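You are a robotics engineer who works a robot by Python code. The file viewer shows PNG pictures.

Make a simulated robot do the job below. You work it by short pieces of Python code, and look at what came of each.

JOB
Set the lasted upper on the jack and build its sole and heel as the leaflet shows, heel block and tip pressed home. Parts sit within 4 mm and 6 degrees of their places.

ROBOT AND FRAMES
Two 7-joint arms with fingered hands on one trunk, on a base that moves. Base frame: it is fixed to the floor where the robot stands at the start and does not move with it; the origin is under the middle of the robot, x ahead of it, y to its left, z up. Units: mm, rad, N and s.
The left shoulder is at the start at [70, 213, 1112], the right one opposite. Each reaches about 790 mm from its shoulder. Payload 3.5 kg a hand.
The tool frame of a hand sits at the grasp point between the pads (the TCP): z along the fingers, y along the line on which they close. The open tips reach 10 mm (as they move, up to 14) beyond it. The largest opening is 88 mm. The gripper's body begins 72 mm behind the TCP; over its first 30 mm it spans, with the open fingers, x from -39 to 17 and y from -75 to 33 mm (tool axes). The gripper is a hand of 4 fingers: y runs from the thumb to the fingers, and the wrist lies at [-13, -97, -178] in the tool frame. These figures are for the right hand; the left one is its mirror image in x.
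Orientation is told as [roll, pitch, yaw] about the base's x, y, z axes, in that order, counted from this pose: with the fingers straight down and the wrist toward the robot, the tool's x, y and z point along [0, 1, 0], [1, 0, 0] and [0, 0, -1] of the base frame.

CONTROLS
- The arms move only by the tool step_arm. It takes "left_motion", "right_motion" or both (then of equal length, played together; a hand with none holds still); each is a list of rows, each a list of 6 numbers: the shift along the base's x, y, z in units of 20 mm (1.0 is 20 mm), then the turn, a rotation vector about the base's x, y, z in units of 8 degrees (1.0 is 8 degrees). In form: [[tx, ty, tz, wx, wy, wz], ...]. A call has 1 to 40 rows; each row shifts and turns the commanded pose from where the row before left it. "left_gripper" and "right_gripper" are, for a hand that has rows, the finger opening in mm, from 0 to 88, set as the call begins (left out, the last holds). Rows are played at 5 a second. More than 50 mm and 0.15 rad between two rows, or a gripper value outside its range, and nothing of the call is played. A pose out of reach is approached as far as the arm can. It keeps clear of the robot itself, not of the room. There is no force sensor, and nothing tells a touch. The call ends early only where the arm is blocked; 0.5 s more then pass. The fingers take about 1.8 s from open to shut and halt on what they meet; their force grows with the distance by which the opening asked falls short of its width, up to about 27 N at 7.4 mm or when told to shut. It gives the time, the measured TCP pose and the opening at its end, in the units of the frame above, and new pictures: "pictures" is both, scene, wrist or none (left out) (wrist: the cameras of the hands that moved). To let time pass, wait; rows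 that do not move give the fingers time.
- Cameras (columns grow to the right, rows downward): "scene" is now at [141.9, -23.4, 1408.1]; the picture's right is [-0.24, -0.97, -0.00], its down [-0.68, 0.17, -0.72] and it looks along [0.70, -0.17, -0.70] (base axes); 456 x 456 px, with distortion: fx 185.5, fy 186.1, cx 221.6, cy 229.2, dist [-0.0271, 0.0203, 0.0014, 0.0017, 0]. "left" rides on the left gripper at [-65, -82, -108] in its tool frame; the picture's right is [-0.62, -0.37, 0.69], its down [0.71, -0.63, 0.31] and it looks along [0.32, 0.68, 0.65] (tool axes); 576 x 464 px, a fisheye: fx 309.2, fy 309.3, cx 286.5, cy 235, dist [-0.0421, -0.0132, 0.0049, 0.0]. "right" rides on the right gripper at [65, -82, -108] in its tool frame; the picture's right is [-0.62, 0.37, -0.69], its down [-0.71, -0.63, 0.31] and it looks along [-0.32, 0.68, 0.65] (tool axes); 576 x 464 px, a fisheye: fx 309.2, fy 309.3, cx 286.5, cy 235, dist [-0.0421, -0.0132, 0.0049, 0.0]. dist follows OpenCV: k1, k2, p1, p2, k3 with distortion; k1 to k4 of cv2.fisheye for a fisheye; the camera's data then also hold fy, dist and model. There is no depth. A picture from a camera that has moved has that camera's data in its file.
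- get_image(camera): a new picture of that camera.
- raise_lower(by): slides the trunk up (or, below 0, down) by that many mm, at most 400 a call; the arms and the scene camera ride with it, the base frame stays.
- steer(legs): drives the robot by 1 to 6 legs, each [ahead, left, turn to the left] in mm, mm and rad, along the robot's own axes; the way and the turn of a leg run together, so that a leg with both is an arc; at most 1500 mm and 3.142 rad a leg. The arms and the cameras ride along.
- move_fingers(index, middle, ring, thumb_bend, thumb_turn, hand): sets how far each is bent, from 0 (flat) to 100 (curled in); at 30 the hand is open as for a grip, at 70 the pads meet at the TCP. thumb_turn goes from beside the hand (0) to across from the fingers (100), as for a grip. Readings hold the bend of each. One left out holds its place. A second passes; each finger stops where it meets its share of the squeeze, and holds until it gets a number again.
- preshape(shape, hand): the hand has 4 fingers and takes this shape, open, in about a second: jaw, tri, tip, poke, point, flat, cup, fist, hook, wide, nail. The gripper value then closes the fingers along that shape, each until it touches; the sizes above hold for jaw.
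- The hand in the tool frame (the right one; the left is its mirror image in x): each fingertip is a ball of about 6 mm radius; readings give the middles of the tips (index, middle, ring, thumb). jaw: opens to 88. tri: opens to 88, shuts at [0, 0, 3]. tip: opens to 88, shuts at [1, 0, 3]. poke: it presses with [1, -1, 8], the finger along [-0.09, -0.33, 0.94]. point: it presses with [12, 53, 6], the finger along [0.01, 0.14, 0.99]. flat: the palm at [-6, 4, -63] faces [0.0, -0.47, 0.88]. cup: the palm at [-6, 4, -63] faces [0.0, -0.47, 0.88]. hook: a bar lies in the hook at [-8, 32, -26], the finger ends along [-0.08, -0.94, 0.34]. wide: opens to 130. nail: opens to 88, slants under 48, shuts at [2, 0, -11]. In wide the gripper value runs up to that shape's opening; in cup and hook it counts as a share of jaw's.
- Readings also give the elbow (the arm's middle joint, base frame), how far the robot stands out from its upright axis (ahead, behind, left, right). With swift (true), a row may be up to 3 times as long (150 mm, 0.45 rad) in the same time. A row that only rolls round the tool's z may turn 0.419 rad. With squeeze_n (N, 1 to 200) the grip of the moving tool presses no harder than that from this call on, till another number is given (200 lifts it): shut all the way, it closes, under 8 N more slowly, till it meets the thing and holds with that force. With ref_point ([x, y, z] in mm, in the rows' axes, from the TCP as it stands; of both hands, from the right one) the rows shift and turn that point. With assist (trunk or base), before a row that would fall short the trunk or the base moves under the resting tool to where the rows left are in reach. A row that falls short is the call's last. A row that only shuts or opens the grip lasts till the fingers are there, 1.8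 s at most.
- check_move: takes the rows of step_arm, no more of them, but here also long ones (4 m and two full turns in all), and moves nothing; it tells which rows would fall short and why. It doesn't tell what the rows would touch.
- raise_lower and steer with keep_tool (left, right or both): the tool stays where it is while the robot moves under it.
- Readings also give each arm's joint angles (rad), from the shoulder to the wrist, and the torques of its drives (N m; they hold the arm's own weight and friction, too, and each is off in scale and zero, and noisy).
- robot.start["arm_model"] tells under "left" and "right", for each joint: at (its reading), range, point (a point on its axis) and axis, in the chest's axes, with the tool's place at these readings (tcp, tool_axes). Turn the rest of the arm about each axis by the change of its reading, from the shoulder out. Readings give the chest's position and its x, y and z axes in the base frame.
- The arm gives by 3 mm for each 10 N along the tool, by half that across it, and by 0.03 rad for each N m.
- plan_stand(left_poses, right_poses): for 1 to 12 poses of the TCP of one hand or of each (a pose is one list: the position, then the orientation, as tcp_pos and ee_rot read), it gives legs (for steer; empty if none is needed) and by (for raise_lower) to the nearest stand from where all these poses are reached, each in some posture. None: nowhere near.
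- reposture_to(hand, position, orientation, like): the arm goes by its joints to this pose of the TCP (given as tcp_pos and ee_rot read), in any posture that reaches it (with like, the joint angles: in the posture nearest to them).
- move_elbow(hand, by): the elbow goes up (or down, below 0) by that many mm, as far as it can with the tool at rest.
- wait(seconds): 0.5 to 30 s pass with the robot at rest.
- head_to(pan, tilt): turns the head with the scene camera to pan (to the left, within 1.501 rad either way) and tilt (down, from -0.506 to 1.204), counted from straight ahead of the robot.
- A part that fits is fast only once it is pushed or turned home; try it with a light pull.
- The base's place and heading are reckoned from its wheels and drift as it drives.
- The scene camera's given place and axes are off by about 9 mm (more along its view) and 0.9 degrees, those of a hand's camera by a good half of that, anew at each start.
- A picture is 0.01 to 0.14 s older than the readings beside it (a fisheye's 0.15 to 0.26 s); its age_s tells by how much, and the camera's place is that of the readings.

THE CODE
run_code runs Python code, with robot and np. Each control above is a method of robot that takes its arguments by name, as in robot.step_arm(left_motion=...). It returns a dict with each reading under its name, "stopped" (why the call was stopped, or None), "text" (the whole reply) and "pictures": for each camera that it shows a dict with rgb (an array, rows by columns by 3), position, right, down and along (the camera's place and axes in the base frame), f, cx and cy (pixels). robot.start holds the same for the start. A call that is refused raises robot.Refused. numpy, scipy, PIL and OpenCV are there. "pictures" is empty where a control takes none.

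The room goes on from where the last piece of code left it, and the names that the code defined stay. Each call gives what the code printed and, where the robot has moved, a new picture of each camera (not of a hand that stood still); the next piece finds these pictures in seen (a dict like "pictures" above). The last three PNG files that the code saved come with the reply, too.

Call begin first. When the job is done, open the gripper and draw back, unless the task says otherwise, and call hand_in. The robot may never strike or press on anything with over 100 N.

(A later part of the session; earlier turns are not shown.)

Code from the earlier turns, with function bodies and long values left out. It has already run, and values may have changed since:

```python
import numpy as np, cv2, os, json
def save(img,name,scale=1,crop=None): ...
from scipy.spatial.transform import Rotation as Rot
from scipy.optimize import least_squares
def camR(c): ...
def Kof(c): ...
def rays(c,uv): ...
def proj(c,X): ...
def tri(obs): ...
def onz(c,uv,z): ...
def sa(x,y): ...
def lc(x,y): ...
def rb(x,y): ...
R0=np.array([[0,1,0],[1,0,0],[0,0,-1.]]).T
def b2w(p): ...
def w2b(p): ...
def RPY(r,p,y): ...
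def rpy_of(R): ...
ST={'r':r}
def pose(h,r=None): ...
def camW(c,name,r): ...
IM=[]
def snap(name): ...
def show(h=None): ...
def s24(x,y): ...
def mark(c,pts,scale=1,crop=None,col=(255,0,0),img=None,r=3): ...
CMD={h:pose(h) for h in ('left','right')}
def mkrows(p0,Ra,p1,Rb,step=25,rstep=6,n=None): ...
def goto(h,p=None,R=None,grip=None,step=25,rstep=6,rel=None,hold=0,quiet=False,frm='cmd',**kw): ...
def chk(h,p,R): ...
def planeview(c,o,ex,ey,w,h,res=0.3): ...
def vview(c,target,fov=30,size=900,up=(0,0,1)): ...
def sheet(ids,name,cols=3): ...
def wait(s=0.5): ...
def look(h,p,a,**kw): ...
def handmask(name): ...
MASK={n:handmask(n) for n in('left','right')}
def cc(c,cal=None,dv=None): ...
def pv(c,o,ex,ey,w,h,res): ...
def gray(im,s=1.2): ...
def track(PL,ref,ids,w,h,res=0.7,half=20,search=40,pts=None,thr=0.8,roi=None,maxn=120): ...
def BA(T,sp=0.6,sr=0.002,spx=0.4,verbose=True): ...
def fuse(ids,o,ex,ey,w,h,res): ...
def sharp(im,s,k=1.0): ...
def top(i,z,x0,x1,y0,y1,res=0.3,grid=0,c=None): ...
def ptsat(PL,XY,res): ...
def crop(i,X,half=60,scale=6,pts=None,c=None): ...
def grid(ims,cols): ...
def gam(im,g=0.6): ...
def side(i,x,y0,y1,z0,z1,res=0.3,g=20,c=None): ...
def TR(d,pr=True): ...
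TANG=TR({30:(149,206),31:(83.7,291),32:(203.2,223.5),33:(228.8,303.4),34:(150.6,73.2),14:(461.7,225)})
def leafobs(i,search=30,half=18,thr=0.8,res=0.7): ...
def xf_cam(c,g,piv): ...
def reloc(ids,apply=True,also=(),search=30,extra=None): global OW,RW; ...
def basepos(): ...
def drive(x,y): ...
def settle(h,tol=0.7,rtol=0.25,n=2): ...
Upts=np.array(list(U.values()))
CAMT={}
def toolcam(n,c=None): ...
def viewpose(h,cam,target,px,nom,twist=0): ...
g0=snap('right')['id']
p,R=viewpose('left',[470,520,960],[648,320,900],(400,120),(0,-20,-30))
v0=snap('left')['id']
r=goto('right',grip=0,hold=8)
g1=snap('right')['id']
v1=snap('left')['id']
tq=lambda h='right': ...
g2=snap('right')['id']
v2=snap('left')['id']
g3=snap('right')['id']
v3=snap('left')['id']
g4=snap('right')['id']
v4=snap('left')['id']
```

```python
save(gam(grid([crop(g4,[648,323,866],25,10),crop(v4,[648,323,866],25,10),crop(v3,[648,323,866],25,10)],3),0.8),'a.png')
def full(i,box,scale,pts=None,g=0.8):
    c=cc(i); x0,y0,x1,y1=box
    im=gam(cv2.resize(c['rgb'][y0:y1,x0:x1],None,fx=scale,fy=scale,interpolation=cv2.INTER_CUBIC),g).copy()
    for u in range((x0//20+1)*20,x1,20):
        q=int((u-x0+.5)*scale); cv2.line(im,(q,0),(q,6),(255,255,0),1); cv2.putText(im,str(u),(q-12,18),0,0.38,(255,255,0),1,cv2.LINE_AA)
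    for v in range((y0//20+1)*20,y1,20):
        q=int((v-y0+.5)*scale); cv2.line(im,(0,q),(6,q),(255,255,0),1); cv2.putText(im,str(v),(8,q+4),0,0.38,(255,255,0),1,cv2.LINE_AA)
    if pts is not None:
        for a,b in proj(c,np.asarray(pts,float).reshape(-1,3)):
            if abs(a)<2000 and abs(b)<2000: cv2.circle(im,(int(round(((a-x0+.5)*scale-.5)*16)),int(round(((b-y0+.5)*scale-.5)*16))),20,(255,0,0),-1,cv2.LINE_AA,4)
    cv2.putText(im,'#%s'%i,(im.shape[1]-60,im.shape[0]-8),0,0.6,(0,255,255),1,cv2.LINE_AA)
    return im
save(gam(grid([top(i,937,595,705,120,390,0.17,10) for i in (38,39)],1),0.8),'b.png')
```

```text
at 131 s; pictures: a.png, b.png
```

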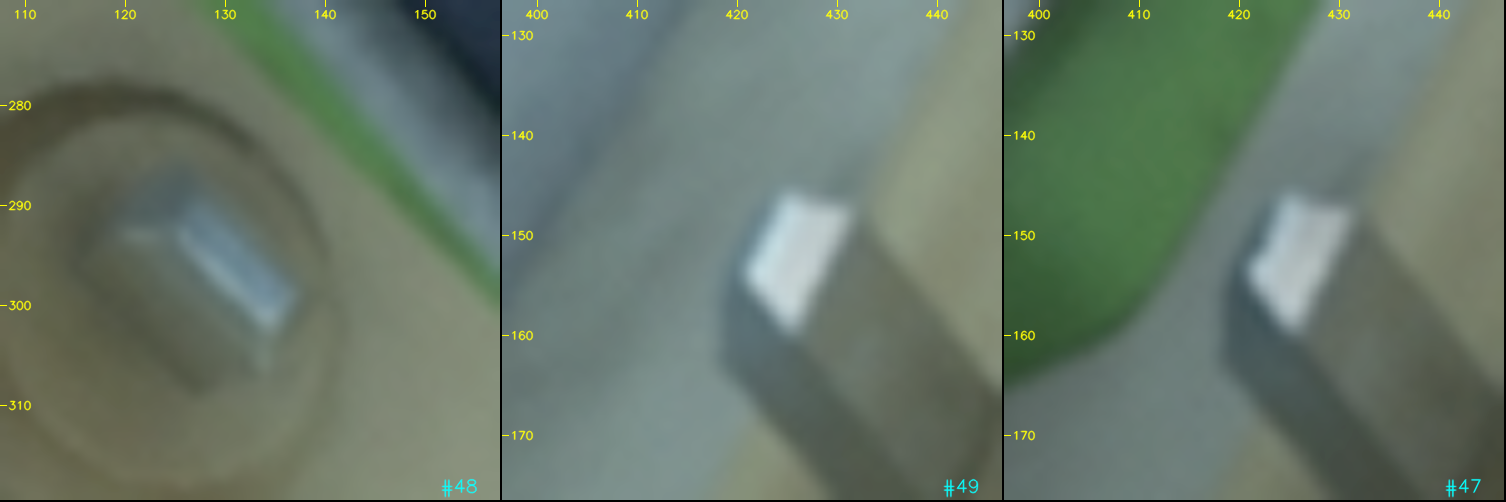

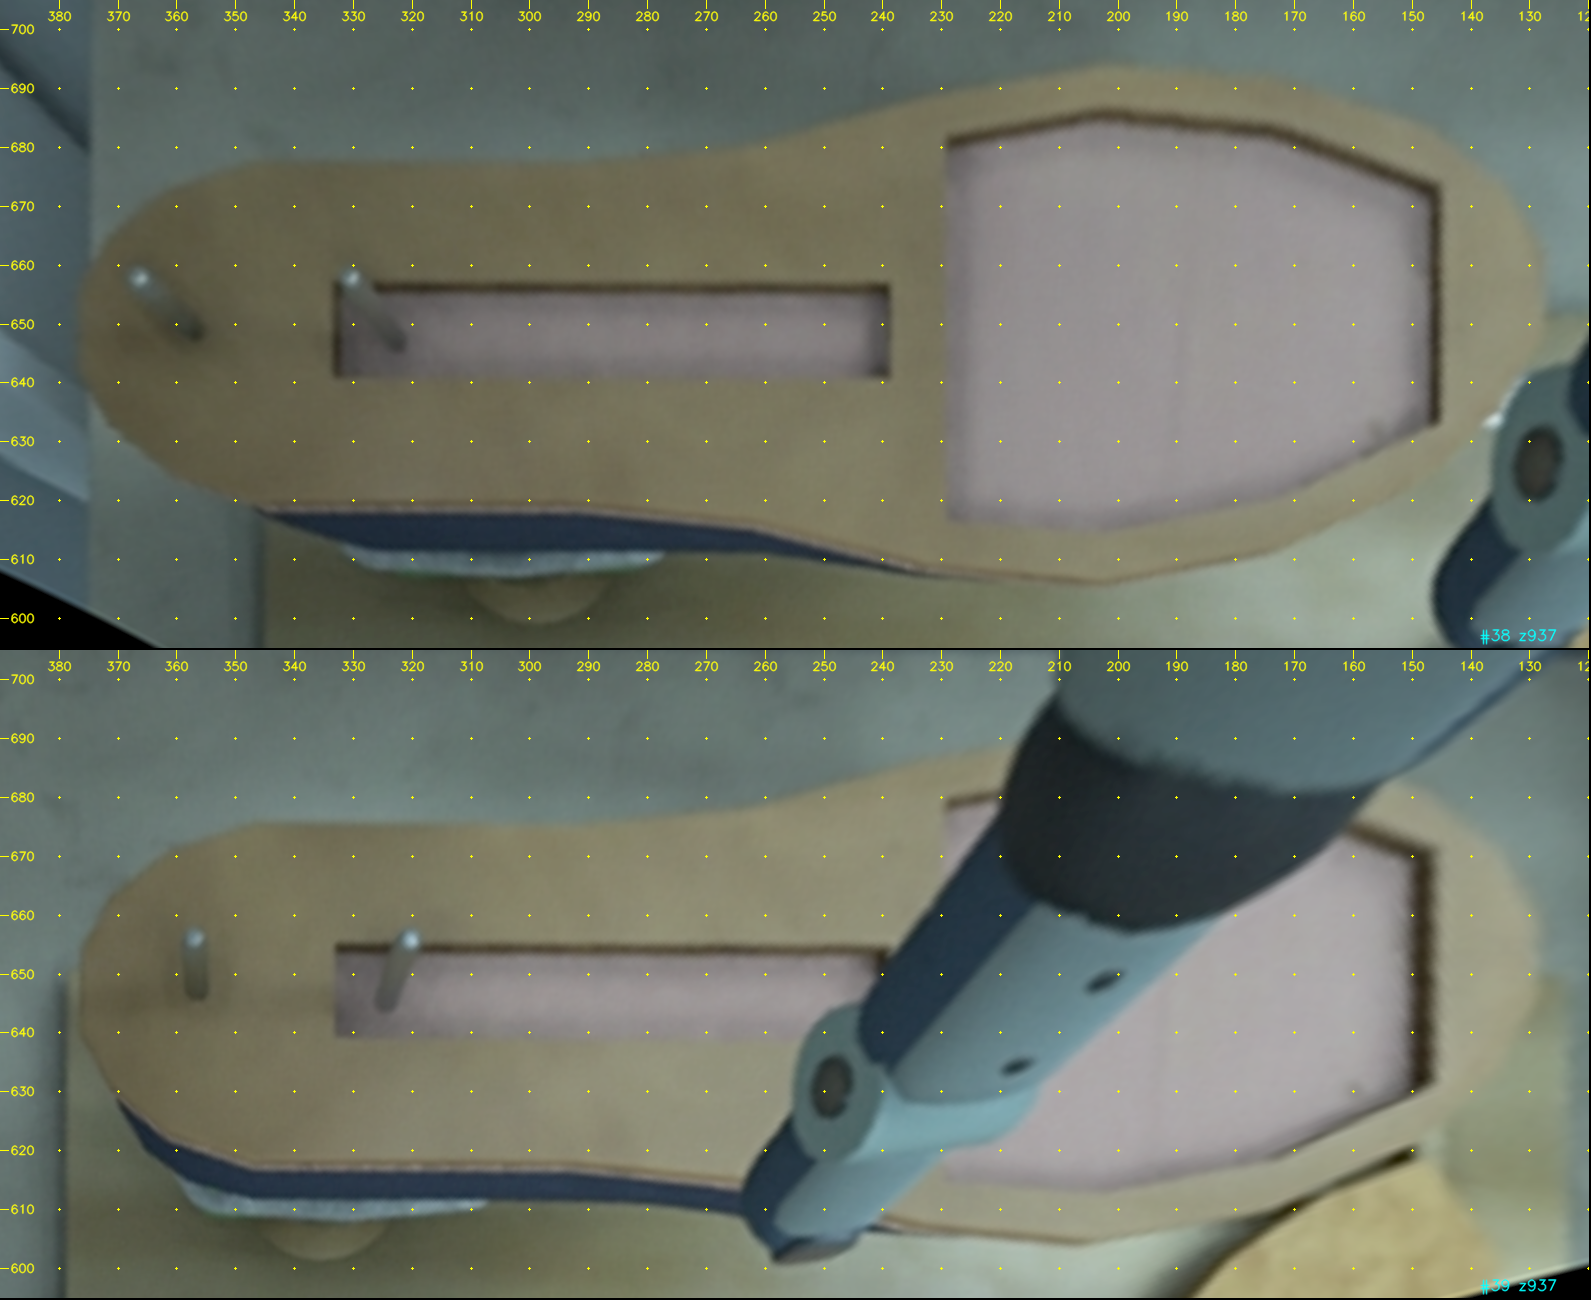

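```python
src='''
from scipy.ndimage import map_coordinates, gaussian_filter1d
def poly_samples(P,step=3.,closed=True,inside=1,margin=1.0):
    # P: 3D polyline, counter-clockwise seen from +z; inside=1: the face lies inside it, -1: outside (a hole)
    P=np.asarray(P,float); E=[];Tn=[];N=[]
    A=np.sum(P[:,0]*np.roll(P[:,1],-1)-P[:,1]*np.roll(P[:,0],-1)); sg=np.sign(A)*inside
    for a,b in zip(P,np.roll(P,-1,0)) if closed else zip(P[:-1],P[1:]):
        Ln=np.linalg.norm(b-a); t=(b-a)/Ln; n=max(1,int((Ln-2*margin)/step)+1)
        for s in ((np.arange(n)+.5)/n*(Ln-2*margin)+margin if Ln>2*margin else [Ln/2]):
            E.append(a+t*s); Tn.append(t); N.append(sg*np.array([t[1],-t[0],0]))
    return np.c_[np.array(E),np.array(Tn),np.array(N)]
def circ(c,r,n=10): return [[c[0]+r*np.cos(a),c[1]+r*np.sin(a),c[2]] for a in np.arange(n)*2*np.pi/n]
def chroma(c): c=np.asarray(c,float)+4; return np.log(c/ c.prod(-1,keepdims=True)**(1/3))
def find_edges(c,M,p,R,s=5.,sin=None,col=None,ctol=0.12,gmin=2.0,occ=None):
    X=p+M[:,:3]@R.T; T=M[:,3:6]@R.T; N=M[:,6:9]@R.T
    uv=proj(c,X); t=proj(c,X+0.3*T)-uv; t/=np.linalg.norm(t,axis=1,keepdims=True)
    n=np.c_[t[:,1],-t[:,0]]; n*=np.sign(((proj(c,X+0.3*N)-uv)*n).sum(1))[:,None]
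    off=np.arange(-s-2,s+2.01,0.25); al=np.array([-1.5,-.5,.5,1.5])*0.6
    Q=uv[:,None,None]+off[None,:,None,None]*n[:,None,None]+al[None,None,:,None]*t[:,None,None]
    img=c['rgb'].astype(np.float32)
    pr=cv2.remap(img,Q[...,0].reshape(len(X),-1).astype(np.float32),Q[...,1].reshape(len(X),-1).astype(np.float32),cv2.INTER_CUBIC).reshape(len(X),len(off),4,3).mean(2)
    g=np.linalg.norm(gaussian_filter1d(pr,2.4,axis=1,order=1),axis=2)*4
    H,W=img.shape[:2]; ok=(uv[:,0]>3)&(uv[:,0]<W-4)&(uv[:,1]>3)&(uv[:,1]<H-4)&(np.hypot(uv[:,0]-287,uv[:,1]-235)<290)
    if occ is not None: ok&=occ[np.clip(uv[:,1].astype(int),0,H-1),np.clip(uv[:,0].astype(int),0,W-1)]>0
    d=np.zeros(len(X)); ins=np.zeros((len(X),3))
    for k in np.where(ok)[0]:
        gk=g[k]; w=gk[8:-8]; th=max(gmin,0.3*w.max())
        c_=[j for j in range(8,len(off)-8) if gk[j]>=th and gk[j]>=gk[j-1] and gk[j]>gk[j+1]]
        if not c_: ok[k]=False; continue
        j=c_[0]; d[k]=off[j]+0.25*0.5*(gk[j-1]-gk[j+1])/(gk[j-1]-2*gk[j]+gk[j+1]); ins[k]=pr[k,max(0,j-10)]
    if ok.sum()>3 and ctol:
        ref=np.median(chroma(ins[ok]),0) if col is None else col
        ok&=np.linalg.norm(chroma(ins)-ref,axis=1)<ctol
    return ok,uv+d[:,None]*n,n
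def fitpose(M,ids,p,R,ss=(6,4,2.5,2),pts=None,sp=(8,8,8),sr=(8,8,8),ctol=0.12,occ=None,pr=True,gmin=2.0,cams=None,sig=0.4):
    # pts: list of (view id, model point, uv, sigma)
    cams=cams or {i:cc(i) for i in set(ids)|{q[0] for q in (pts or [])}}
    p0,Ra=np.array(p,float),np.array(R); x=np.zeros(6)
    def PR(x): return p0+x[:3],Rot.from_rotvec(np.radians(x[3:])).as_matrix()@Ra
    for it,s in enumerate(((0,) if pts else ())+tuple(ss)):
        p,R=PR(x); ob={i:find_edges(cams[i],M,p,R,s,ctol=ctol,occ=(occ or {}).get(i),gmin=gmin) for i in ids} if s else {}
        def f(x):
            p,R=PR(x); o=[]
            for i,(ok,e,n) in ob.items():
                r=((proj(cams[i],p+M[ok,:3]@R.T)-e[ok])*n[ok]).sum(1)/sig; k=max(1.,s/2)**2
                o.append(np.sign(r)*np.sqrt(k*np.log1p(r*r/k)))
            for i,X,uv,sg in (pts or []): o.append((proj(cams[i],p+R@np.array(X,float))-uv)/sg)
            o.append(x/np.r_[sp,sr]); return np.concatenate(o)
        sol=least_squares(f,x); x=sol.x
    p,R=PR(x); sd=np.sqrt(np.diag(np.linalg.inv(sol.jac.T@sol.jac)))
    FIT['ob']=ob; FIT['sd']=sd
    if pr:
        st={i:(int(ok.sum()),round(float(np.median(np.abs(((proj(cams[i],p+M[ok,:3]@R.T)-e[ok])*n[ok]).sum(1)))),2) if ok.sum() else None) for i,(ok,e,n) in ob.items()}
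        print('fit p',p,'rot',Rot.from_matrix(R).as_euler('xyz',degrees=True),'sd',sd,st)
        for i,X,uv,sg in (pts or []): print('    pt',i,proj(cams[i],p+R@np.array(X,float))-uv)
    return p,R
FIT={}
def blob(i,uv,r=3,sign=1,c=None,frac=0.5):
    g=(c or IM[i])['rgb'].astype(np.float32).mean(2)*sign; uv=np.array(uv,float)
    for _ in range(4):
        o=np.arange(-r,r+.01,.25); U_,V_=np.meshgrid(uv[0]+o,uv[1]+o); w=cv2.remap(g,U_.astype(np.float32),V_.astype(np.float32),cv2.INTER_CUBIC)
        m=np.hypot(U_-uv[0],V_-uv[1])<=r; lo=np.percentile(w[m],30); w=np.clip(w-(lo+frac*(w[m].max()-lo)),0,None)*m
        uv=np.array([(w*U_).sum(),(w*V_).sum()])/w.sum()
    return uv
def eul(R): return Rot.from_matrix(R).as_euler('xyz',degrees=True)
def Rxyz(a,b,c): return Rot.from_euler('xyz',[a,b,c],degrees=True).as_matrix()
def ctool(i):
    c=cc(i); n=c['name']; R=camR(c)@CAMT[n][1].T; return c['position']-R@CAMT[n][0],R
'''
open('fit.py','w').write(src); exec(src)
O=np.array([648.8,323.4])
def P3(L,z=0,O=O): return [[x-O[0],y-O[1],z] for x,y in L]
UG=P3([(656.8,333.3),(641,333.3),(641,238.9),(656.8,238.9)])
UC=P3([(681.9,229.2),(686.5,202.5),(683.8,173.5),(673.5,145.3),(632.9,145.3),(620.9,173.5),(615,202.5),(616.7,229.2)])
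UO=P3([(656.5,376.5),(666,371),(672.5,362),(677.5,347),(677.7,290),(681,261),(688.5,233),(693.7,203),(691,174),(681.5,145),(674,135),(660,127.5),(646,127.5),(632.5,135),(625,145),(612.5,174),(607,203),(609.5,233),(616.5,261),(619.7,290),(619.7,347),(625,362),(631.5,371),(641,376.5)])
MU=np.vstack([poly_samples(UG,inside=-1),poly_samples(UC,inside=-1),poly_samples(UO)])
PINF=np.array([0,0,17.]);PINR=np.array([0,33.2,17.])
for i in (38,39,40,22,21):
    p,R=fitpose(MU,[i],[648,323.4,937],np.eye(3),occ={i:MASK[IM[i]['name']]})
    print('   pins',[blob(i,proj(cc(i),p+R@q),2.5)-proj(cc(i),p+R@q) for q in (PINF,PINR)])
print('stand tang',TR({g4:(131.3,295.7),v4:(423.3,150)}))
```

```text
fit p [648.75 323.49 937.21] rot [-0.16 -0.44 -0.15] sd [0.09 0.07 0.15 0.08 0.15 0.05] {38: (324, 0.26)}
   pins [array([0.01, 0.31]), array([0.06, 0.64])]
fit p [647.96 323.05 935.59] rot [-0.16  0.19 -0.53] sd [0.17 0.1  0.35 0.11 0.22 0.07] {39: (253, 0.3)}
   pins [array([-0.61,  0.8 ]), array([-0.66,  0.98])]
fit p [648.75 322.22 937.11] rot [ 0.17 -0.13 -0.24] sd [0.33 0.62 0.39 0.07 0.23 0.08] {40: (133, 0.25)}
   pins [array([-2.41, -0.78]), array([-1.91, -0.4 ])]
fit p [648.07 322.99 936.94] rot [-0.15 -0.66 -0.15] sd [0.21 0.12 0.38 0.1  0.21 0.07] {22: (332, 0.25)}
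   pins [array([0.07, 0.4 ]), array([0.23, 0.43])]
fit p [648.12 323.19 937.61] rot [-0.26 -0.3  -0.14] sd [0.23 0.17 0.33 0.09 0.13 0.07] {21: (339, 0.2)}
   pins [array([0.12, 0.26]), array([0.42, 0.  ])]
[645.95 323.44 867.55] [0.8, 0.7]
stand tang [645.95 323.44 867.55]
at 131 s; pictures: none, as the robot has not moved
```

```python
def relfit(i,pt,Rt,M,pins=None,**kw):
    tp,tR=ctool(i); p,R=tp+tR@pt,tR@Rt
    pts=[(i,X,blob(i,uv,3),0.4) for X,uv in (pins or [])]
    p,R=fitpose(M,[i],p,R,pts=pts,occ={i:MASK['right']},**kw)
    return tR.T@(p-tp),tR.T@R
tp,tR=ctool(g0); H0=(tR.T@(np.array([648,323.4,937])-tp),tR.T)
H=H0
for i,pr_,pf in ((g0,(229,140.5),(291.5,213.5)),(g1,(235,140),(295,213)),(g2,(238,141.5),(297.5,215)),(g3,(240.5,143.5),(299.5,218)),(g4,(244,139.5),(301,215.5))):
    H=relfit(i,*H,MU,pins=[(PINR+[0,0,0],pr_),(PINF,pf)],pr=False)
    print(i,R0@H[0],eul(R0@H[1]),'socket',R0@(H[0]+H[1]@[0,0,-98]),FIT['sd'])
tp,tR=ctool(g4)
save(full(g4,(100,100,460,464),3,np.vstack([MU[:,:3],PINF,PINR])@(tR@H[1]).T+tp+tR@H[0]),'a.png')
```

```text
40 [-1.3  34.93 20.12] [-0.21  0.35 -0.3 ] socket [ -1.9   34.57 -77.88] [0.14 0.11 0.17 0.06 0.15 0.06]
42 [ 0.66 33.91 20.21] [-0.15  0.91 -1.05] socket [ -0.9   33.68 -77.78] [0.15 0.11 0.16 0.05 0.15 0.06]
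44 [ 0.66 33.24 20.42] [ 0.63  0.84 -1.03] socket [ -0.75  34.35 -77.56] [0.16 0.11 0.17 0.05 0.11 0.06]
46 [-0.17 32.39 21.04] [1.64 1.19 0.28] socket [ -2.22  35.18 -76.9 ] [0.15 0.11 0.17 0.05 0.12 0.06]
48 [ 0.79 32.84 21.4 ] [ 2.69  1.19 -1.3 ] socket [ -1.14  37.48 -76.47] [0.15 0.11 0.18 0.06 0.1  0.06]
at 131 s; pictures: a.png
```

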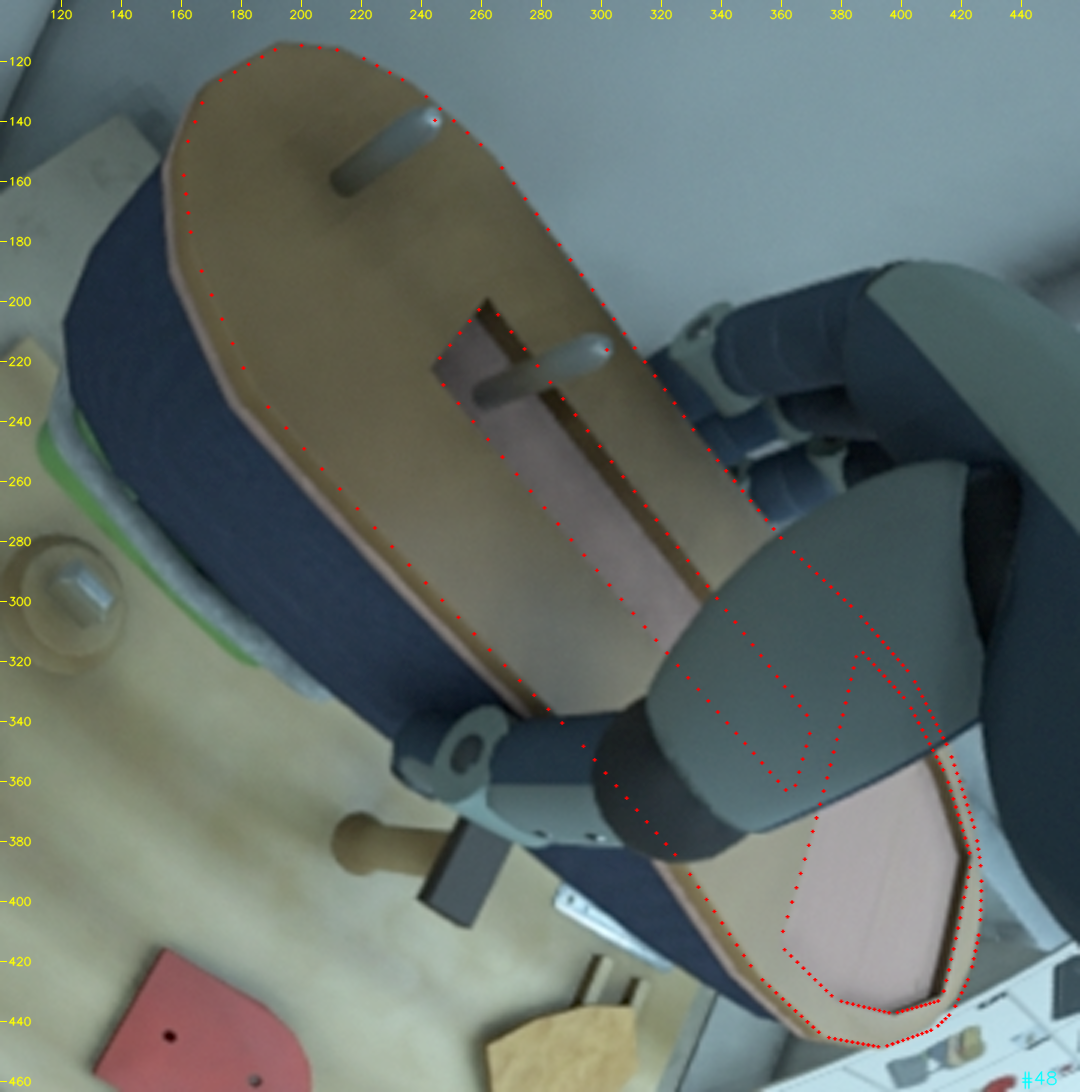

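```python
def upfit(i,H,search=(8,5,3,2),r=4):
    tp,tR=ctool(i); c=cc(i)
    pins=[(X,blob(i,proj(c,tp+tR@(H[0]+H[1]@X)),r)) for X in (PINR,PINF)]
    H=relfit(i,*H,MU,pins=pins,pr=False)
    print(i,R0@H[0],eul(R0@H[1]),'socket',R0@(H[0]+H[1]@[0,0,-98]),[b for a,b in pins],'t',ST['r']['clock']); return H
for k in range(2):
    wait(1.5); i=snap('right')['id']; H=upfit(i,H)
print(ST['r']['right_finger_gap'],ST['r']['right_fingertips'])
```

```text
50 [ 0.86 32.64 21.12] [ 2.55  1.21 -1.06] socket [ -1.12  37.05 -76.76] [array([244.11, 140.97]), array([299.73, 216.56])] t 132.7
51 [ 0.77 32.7  21.19] [ 2.57  1.16 -0.96] socket [ -1.14  37.13 -76.7 ] [array([243.8 , 140.96]), array([299.73, 216.64])] t 134.2
43.7 [[5.2, 28.3, 3.0], [-9.5, 31.5, 3.8], [-23.6, 33.7, 0.8], [0.0, -31.5, 2.2]]
at 134 s; pictures: scene
```

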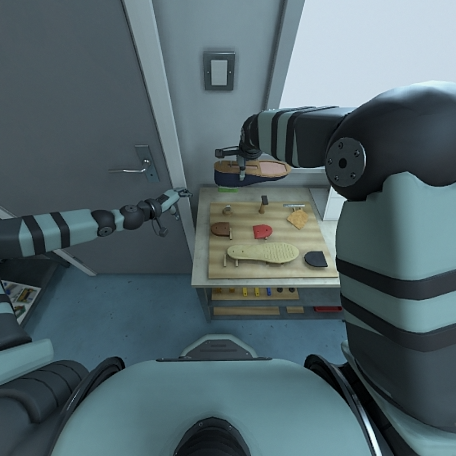

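```python
goto('left',[480,560,1000]); goto('left',[400,620,1100],RPY(0,0,0))
goto('right',[648,288,1060],step=8)
goto('right',[475,170,1060],step=10)
wait(); i=snap('right')['id']; H=upfit(i,H)
drive(10,-10)
i=snap('right')['id']; H=upfit(i,H); show()
```

```text
left at [ 480.98  558.98 1000.6 ] rpy [ -5.27 -31.51 -32.84] err [ 0.98 -1.02  0.6 ] [-0.19 -0.1   0.1 ] gap 87.8 t 136.1
left at [ 401.23  618.34 1099.3 ] rpy [ 0.06  0.   -0.01] err [ 1.23 -1.66 -0.7 ] [ 0.06 -0.   -0.01] gap 87.8 t 138.7
right at [ 648.97  289.4  1060.  ] rpy [0.  0.4 0.1] err [ 0.97  1.4  -0.  ] [-0.   0.4  0.1] gap 43.7 t 140.1
right at [ 476.45  169.89 1059.7 ] rpy [0.  0.4 0.1] err [ 1.45 -0.11 -0.3 ] [-0.   0.4  0.1] gap 43.7 t 144.9
52 [ 0.7  31.98 22.12] [ 4.02  1.4  -0.91] socket [ -1.58  38.89 -75.61] [array([249.39, 141.  ]), array([304.75, 217.62])] t 145.4
base [  8.14 -19.93  -0.01] stopped None
53 [ 0.73 32.14 22.06] [ 3.5   1.18 -1.19] socket [ -1.16  38.16 -75.74] [array([248.09, 139.91]), array([303.64, 216.79])] t 149.3
left p [ 389.82  227.76 1099.9 ] rpy [ 0.11 -0.11 -0.19] gap 87.8 q [ 2.83  1.04  1.17  2.35  1.46 -0.3  -0.31] chest z 1109.8 t 149.3 stopped None
right p [ 464.07 -219.9  1060.4 ] rpy [ 0.    0.52 -0.01] gap 43.8 q [ 2.96  0.47  0.47  2.19  0.66 -0.2  -0.14] chest z 1109.8 t 149.3 stopped None
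at 149 s; pictures: scene, right, left
```

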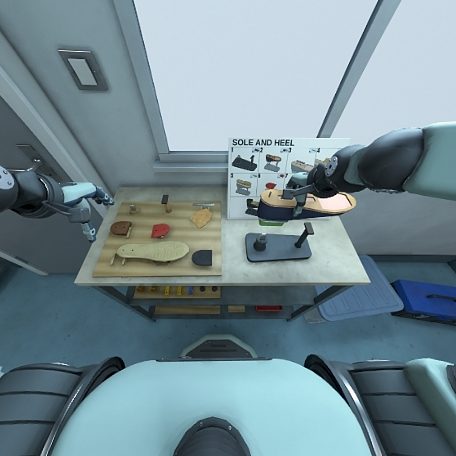

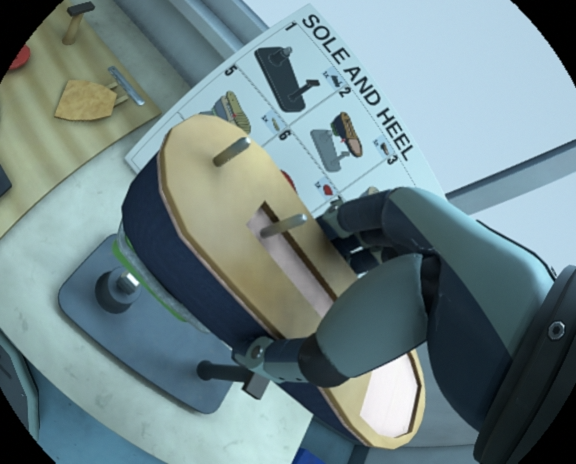

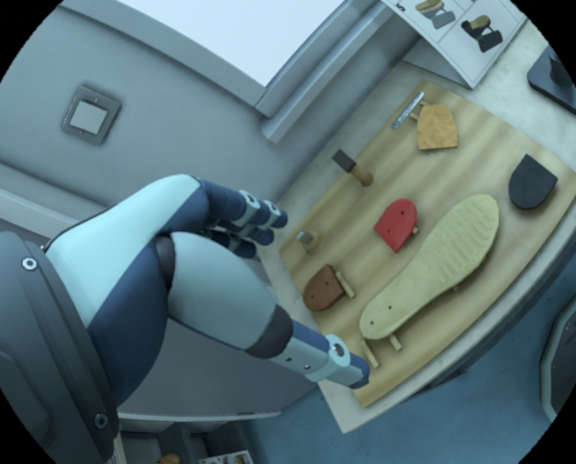

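```python
i=53
reloc([i],search=45,extra={i:([TANG],[blob(i,(131,279),5)])})
print(proj(cc(i),TANG),blob(i,(131,279),5))
def hand_pts(h,p,R):
    s=-1 if h=='left' else 1
    T=np.array([[5,55,8],[-23,55,6],[0,-55,7],[65,-82,-108],[-13,-97,-178],[0,40,-70]])*[s,1,1]
    return p+T@R.T
for cam in ([430,30,960],[400,20,970],[473,40,970],[350,-20,960]):
  for px in ((440,220),(400,130),(480,260)):
    p,R=viewpose('left',cam,[473,-171,930],px,(0,-20,-40)); hp=hand_pts('left',p,R)
    print(cam,px,p,rpy_of(R),'tips',hp[:3].round(0).tolist(),chk('left',p,R)[:110].split('\n')[0])
```

```text
reloc shift [1.11 3.33] yaw 0.35 {53: 46} cost 205.1
   53 [ 0.    0.   -0.07] [0.06 0.   0.  ]
[132.03 278.36] [131.65 278.39]
[430, 30, 960] (440, 220) [527.55 -82.38 945.38] [-28.   -49.71 -50.37] tips [[546.0, -118.0, 984.0], [572.0, -108.0, 977.0], [505.0, -61.0, 899.0]] every row is in reach
[430, 30, 960] (400, 130) [531.26 -68.97 911.94] [-13.8  -35.04 -58.03] tips [[551.0, -114.0, 938.0], [576.0, -102.0, 934.0], [508.0, -35.0, 875.0]] every row is in reach
[430, 30, 960] (480, 260) [536.04 -75.38 963.06] [-41.62 -55.93 -34.97] tips [[558.0, -102.0, 1007.0], [582.0, -92.0, 998.0], [512.0, -64.0, 915.0]] every row is in reach
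[400, 20, 970] (440, 220) [513.27 -76.23 953.68] [-21.14 -48.72 -47.36] tips [[535.0, -111.0, 991.0], [559.0, -98.0, 986.0], [490.0, -55.0, 908.0]] every row is in reach
[400, 20, 970] (400, 130) [515.71 -60.09 919.46] [-10.1  -33.15 -51.66] tips [[542.0, -103.0, 944.0], [565.0, -87.0, 941.0], [489.0, -28.0, 884.0]] every row is in reach
[400, 20, 970] (480, 260) [519.55 -69.74 973.52] [-31.96 -56.66 -34.96] tips [[542.0, -96.0, 1017.0], [566.0, -82.0, 1010.0], [497.0, -58.0, 924.0]] every row is in reach
[473, 40, 970] (440, 220) [544.89 -87.96 941.45] [-34.68 -44.19 -56.43] tips [[561.0, -128.0, 977.0], [587.0, -123.0, 967.0], [522.0, -61.0, 899.0]] every row is in reach
[473, 40, 970] (400, 130) [548.57 -74.65 910.81] [-17.87 -31.09 -67.12] tips [[561.0, -124.0, 934.0], [588.0, -116.0, 928.0], [530.0, -35.0, 877.0]] every row is in reach
[473, 40, 970] (480, 260) [556.77 -83.12 956.5 ] [-47.63 -48.62 -40.97] tips [[579.0, -115.0, 997.0], [603.0, -109.0, 984.0], [529.0, -66.0, 912.0]] every row is in reach
[350, -20, 960] (440, 220) [487.37 -79.05 959.7 ] [ -8.83 -53.39 -40.23] tips [[513.0, -109.0, 1000.0], [532.0, -88.0, 998.0], [466.0, -62.0, 911.0]] left hand would fall short: row 3, 4, 5, 6, 7, 8 (row 3: joint 4 at its end (1 is at the shoulder); short by 3
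[350, -20, 960] (400, 130) [488.85 -60.81 922.4 ] [ -4.   -36.9  -37.94] tips [[524.0, -95.0, 949.0], [541.0, -73.0, 949.0], [457.0, -37.0, 884.0]] left hand would fall short: row 4 (row 4: joint 4 at its end (1 is at the shoulder); short by 40.0 mm and 0.10
[350, -20, 960] (480, 260) [487.83 -73.37 982.67] [-15.09 -63.37 -33.21] tips [[509.0, -96.0, 1029.0], [529.0, -75.0, 1027.0], [471.0, -65.0, 930.0]] left hand would fall short: row 3, 4, 5, 6, 7, 8, 9, 10 (row 3: joint 4 at its end (1 is at the shoulder); sho
at 149 s; pictures: scene
```

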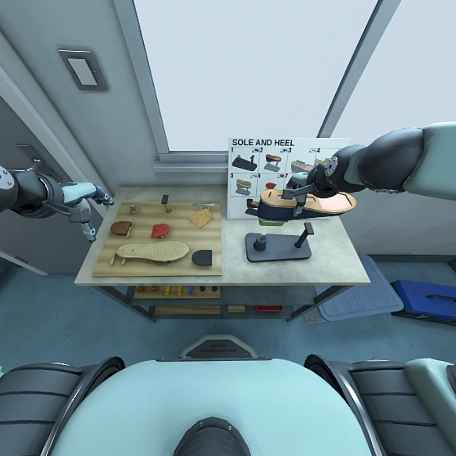

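```python
VP=viewpose('left',[450,70,965],[473,-171,930],(410,140),(0,-20,-40)); print(VP[0],rpy_of(VP[1]),hand_pts('left',*VP))
goto('left',[480,120,1050],VP[1]); goto('left',VP[0]+[0,30,40]); goto('left',*VP); wait(); v=snap('left')['id']
def place_to(H,p,R):
    # tool pose that puts the held part at (p,R)
    tR=R@H[1].T; return p-tR@H[0],tR
def move_part(H,p,R,i=None,step=6,**kw):
    # relative move: from the tool pose seen in view i (or the measured one) to the one wanted
    tp,tR=ctool(i) if i is not None else pose('right'); gp,gR=place_to(H,np.array(p,float),R)
    p0,Ra=CMD['right']; print('  shift',gp-tp,'turn',np.degrees(Rot.from_matrix(gR@tR.T).as_rotvec()))
    return goto('right',p0+gp-tp,gR@tR.T@Ra,step=step,rstep=2,**kw)
RJ=Rxyz(0,0,-0.4); SEAT=np.array([TANG[0],TANG[1],980.5])
move_part(H,SEAT+[0,0,28.5+15],RJ,i=53); wait(); i=snap('right')['id']; v=snap('left')['id']
H=upfit(i,H); reloc([v],apply=False)
tp,tR=ctool(i); pu,Ru=tp+tR@H[0],tR@H[1]; print(pu,eul(Ru),'socket',pu+Ru@[0,0,-98])
ax=np.array([pu+Ru@[0,0,z] for z in np.arange(-120,20,4)]+[TANG,pu+Ru@PINR,pu+Ru@PINF])
save(full(v,(250,0,560,280),4,ax),'a.png')
```

```text
[538.82 -40.93 918.48] [-18.14 -36.41 -61.23] [[555.51 -86.36 946.26]
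 [581.32 -76.8  940.77]
 [517.51  -6.64 880.48]
 [447.29  67.3  968.7 ]
 [513.49 146.02 993.79]
 [554.42 -24.05 995.76]]
left at [ 480.27  122.47 1050.5 ] rpy [-18.45 -36.33 -61.02] err [0.27 2.47 0.5 ] [-0.05  0.26  0.02] gap 87.8 t 152.9
left at [539.7   -9.01 959.4 ] rpy [-18.45 -36.33 -61.02] err [0.88 1.92 0.92] [-0.05  0.26  0.02] gap 87.8 t 155.3
left at [539.3 -39.  917.9] rpy [-18.28 -36.33 -61.14] err [ 0.48  1.93 -0.58] [0.02 0.14 0.01] gap 87.8 t 156.2
  shift [  7.8   11.76 -56.19] turn [-3.52 -1.61  0.52]
right at [ 473.92 -202.34 1004.  ] rpy [-3.55 -1.15  0.57] err [ 0.64  2.7  -0.21] [-0.01 -0.09 -0.31] gap 43.8 t 159.7
55 [ 0.58 32.29 22.67] [ 4.49  1.26 -1.19] socket [ -1.42  40.01 -75.  ] [array([250.32, 138.7 ]), array([305.27, 216.88])] t 160.2
reloc shift [-0.  0.] yaw -0.00 {56: 68} cost 58.5
   56 [-0.83  1.13  0.13] [ 0.14  0.05 -0.13]
[ 473.73 -170.7  1024.88] [ 0.98  0.16 -0.59] socket [ 473.48 -169.01  926.9 ]
at 160 s; pictures: scene, right, left, a.png
```

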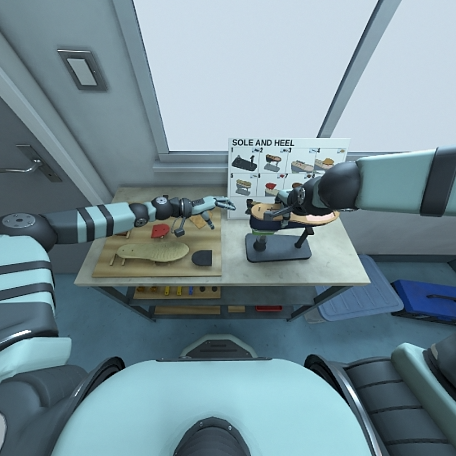

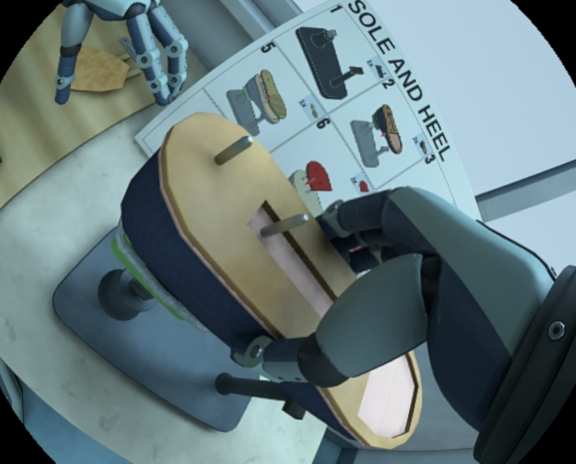

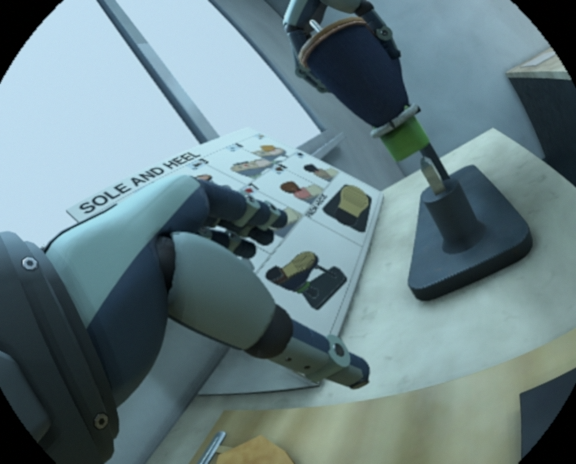

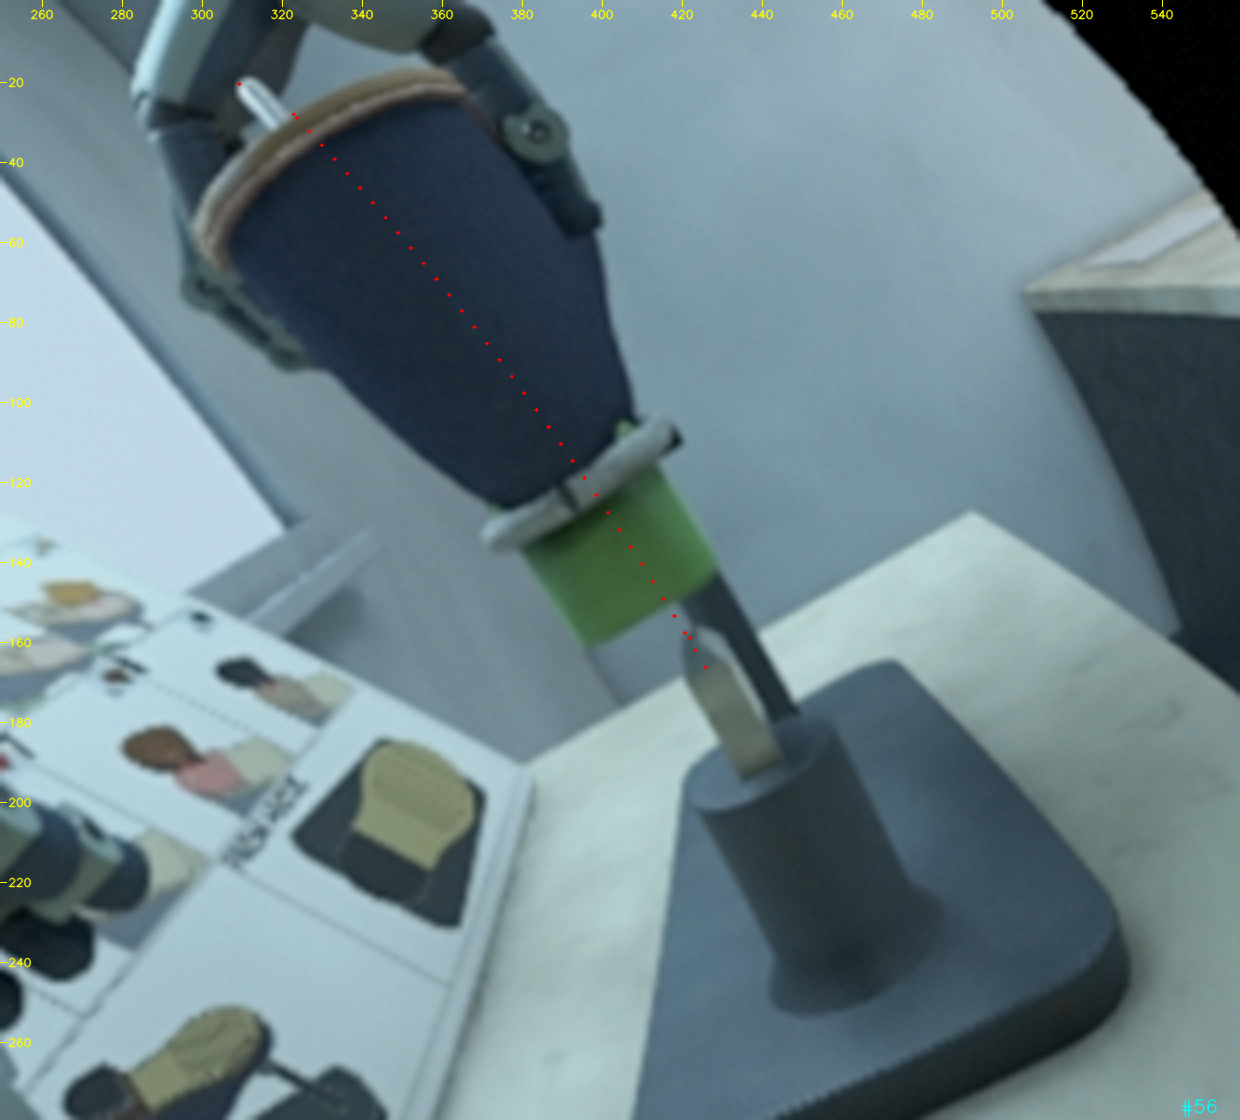

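```python
def onplane(c,uv,ax,val):
    d=rays(c,uv); t=(val-c['position'][ax])/d[:,ax]; return (c['position']+d*t[:,None]).squeeze()
c=cc(v)
print('collar',onplane(c,[(396.5,161),(429.5,143)],1,-140)); print('tang',onplane(c,[(435,194),(445,190),(423,157.5)],1,-163)); print('pin',onplane(c,(311,20),1,-137.5))
reloc([i],apply=False)
tp,tR=ctool(i); pu,Ru=tp+tR@H[0],tR@H[1]; print(pu,eul(Ru),'socket',pu+Ru@[0,0,-98])
move_part(H,SEAT+[0,0,28.5+4],RJ,i=i,step=3); wait(); i=snap('right')['id']; v=snap('left')['id']
H=upfit(i,H); reloc([v,i],apply=False)
tp,tR=ctool(i); pu,Ru=tp+tR@H[0],tR@H[1]; print(pu,eul(Ru),'socket',pu+Ru@[0,0,-98])
ax=np.array([pu+Ru@[0,0,z] for z in np.arange(-120,20,4)]+[TANG,pu+Ru@PINR,pu+Ru@PINF])
save(full(v,(280,0,500,240),5,ax),'a.png'); print(tq())
```

```text
collar [[ 487.19 -140.    925.85]
 [ 459.52 -140.    924.9 ]]
tang [[ 477.78 -163.    883.06]
 [ 468.72 -163.    881.98]
 [ 471.19 -163.    913.45]]
pin [ 472.9  -137.5  1041.88]
reloc shift [-0.  0.] yaw -0.00 {55: 48} cost 88.2
   55 [-0.39  0.5  -0.05] [ 0.1   0.   -0.01]
[ 473.33 -170.08 1024.76] [ 1.08  0.16 -0.6 ] socket [ 473.08 -168.23  926.78]
  shift [  0.14  -1.72 -11.13] turn [-1.08 -0.15  0.2 ]
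right at [ 474.12 -205.22  992.4 ] rpy [-4.64 -1.38  0.97] err [ 0.7   1.54 -0.69] [-0.02 -0.19 -0.13] gap 43.8 t 161.5
57 [ 0.66 32.23 22.71] [ 4.64  1.23 -1.27] socket [ -1.26  40.2  -74.94] [array([250.94, 138.63]), array([305.58, 217.  ])] t 162.0
reloc shift [-0.  0.] yaw -0.00 {58: 68, 57: 52} cost 180.0
   58 [-0.88  1.08  0.18] [ 0.14  0.05 -0.13]
   57 [-0.6   0.18  0.6 ] [ 0.07 -0.06 -0.04]
[ 473.36 -171.15 1012.35] [ 0.1  -0.32 -0.41] socket [ 473.9  -170.98  914.36]
[ 9.   -2.08  4.42 -4.22  0.12  1.41 -0.09]
at 162 s; pictures: scene, right, a.png
```

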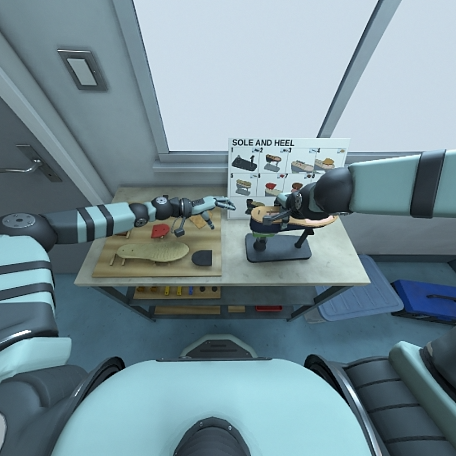

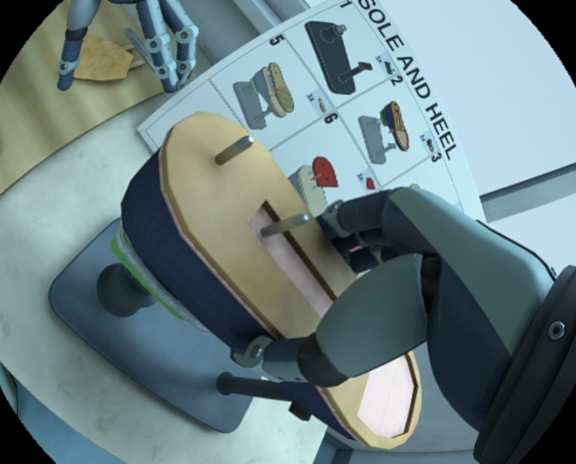

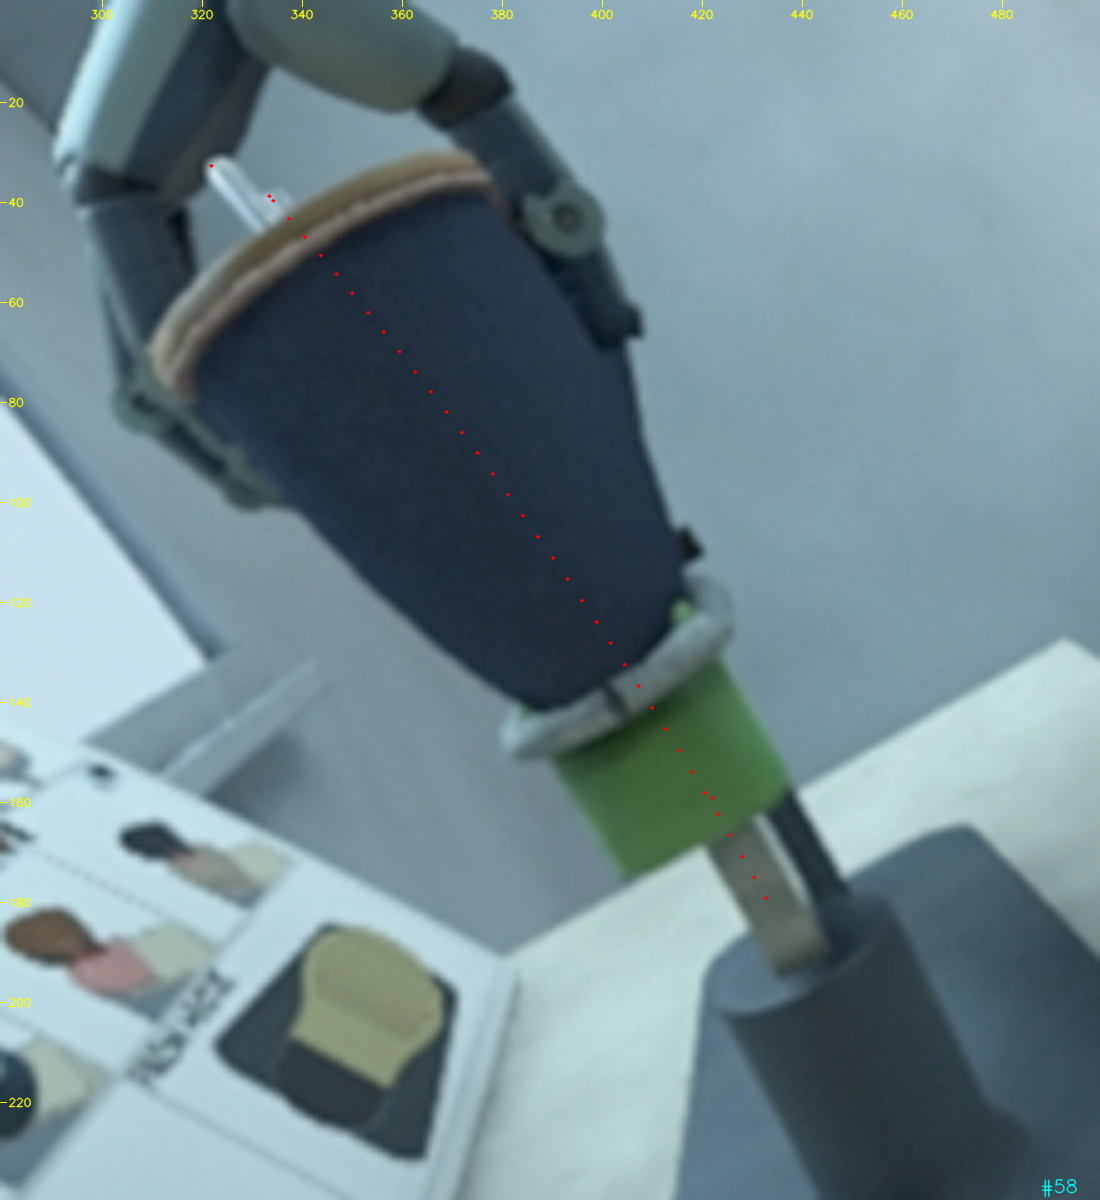

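```python
def upstate():
    global H,i,v
    wait(); i=snap('right')['id']; v=snap('left')['id']; H=upfit(i,H)
    tp,tR=ctool(i); pu,Ru=tp+tR@H[0],tR@H[1]; print('   upper',pu,eul(Ru),'socket',pu+Ru@[0,0,-98],'tq',tq()); return pu,Ru
z0=None
for dz in (6,6,10):
    goto('right',rel=[-0.2 if dz==6 else 0,0,-dz],step=2); pu,Ru=upstate()
    if abs(tq()[5]-1.35)>0.6: print('contact'); break
save(full(v,(280,0,500,240),5),'a.png')
```

```text
right at [ 474.23 -205.75  986.1 ] rpy [-4.64 -1.49  0.97] err [ 1.01  1.01 -0.99] [-0.01 -0.3  -0.13] gap 43.8 t 163.0
59 [ 0.63 32.26 22.68] [ 4.55  1.25 -1.26] socket [ -1.33  40.08 -74.99] [array([250.8 , 138.69]), array([305.29, 216.95])] t 163.5
   upper [ 473.59 -171.47 1007.35] [ 0.07 -0.15 -0.39] socket [ 473.85 -171.35  909.35] tq [ 9.1  -2.75  4.56 -3.81  0.09  1.44 -0.1 ]
right at [ 474.65 -205.72  980.3 ] rpy [-4.7  -1.43  0.91] err [ 1.62  1.04 -0.79] [-0.07 -0.25 -0.19] gap 43.8 t 164.8
61 [ 0.66 32.51 22.13] [ 3.82  1.4  -1.19] socket [ -1.6   39.09 -75.62] [array([248.1 , 138.95]), array([303.48, 216.18])] t 165.3
   upper [ 472.67 -172.18  998.68] [-0.77 -0.01 -0.4 ] socket [ 472.67 -173.5   900.69] tq [ 9.21 -1.89  4.87 -3.85  0.01  1.53 -0.03]
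right at [ 474.81 -205.95  970.  ] rpy [-4.64 -1.38  0.97] err [ 1.78  0.81 -1.09] [-0.02 -0.19 -0.13] gap 43.8 t 166.7
63 [ 0.65 32.42 22.26] [ 4.    1.35 -1.24] socket [ -1.51  39.31 -75.48] [array([248.62, 138.85]), array([303.89, 216.55])] t 167.2
   upper [ 473.76 -172.74  988.94] [-0.68 -0.17 -0.44] socket [ 474.04 -173.9   890.95] tq [ 9.63 -2.05  4.78 -3.53 -0.01  1.49 -0.03]
at 167 s; pictures: scene, right, a.png
```

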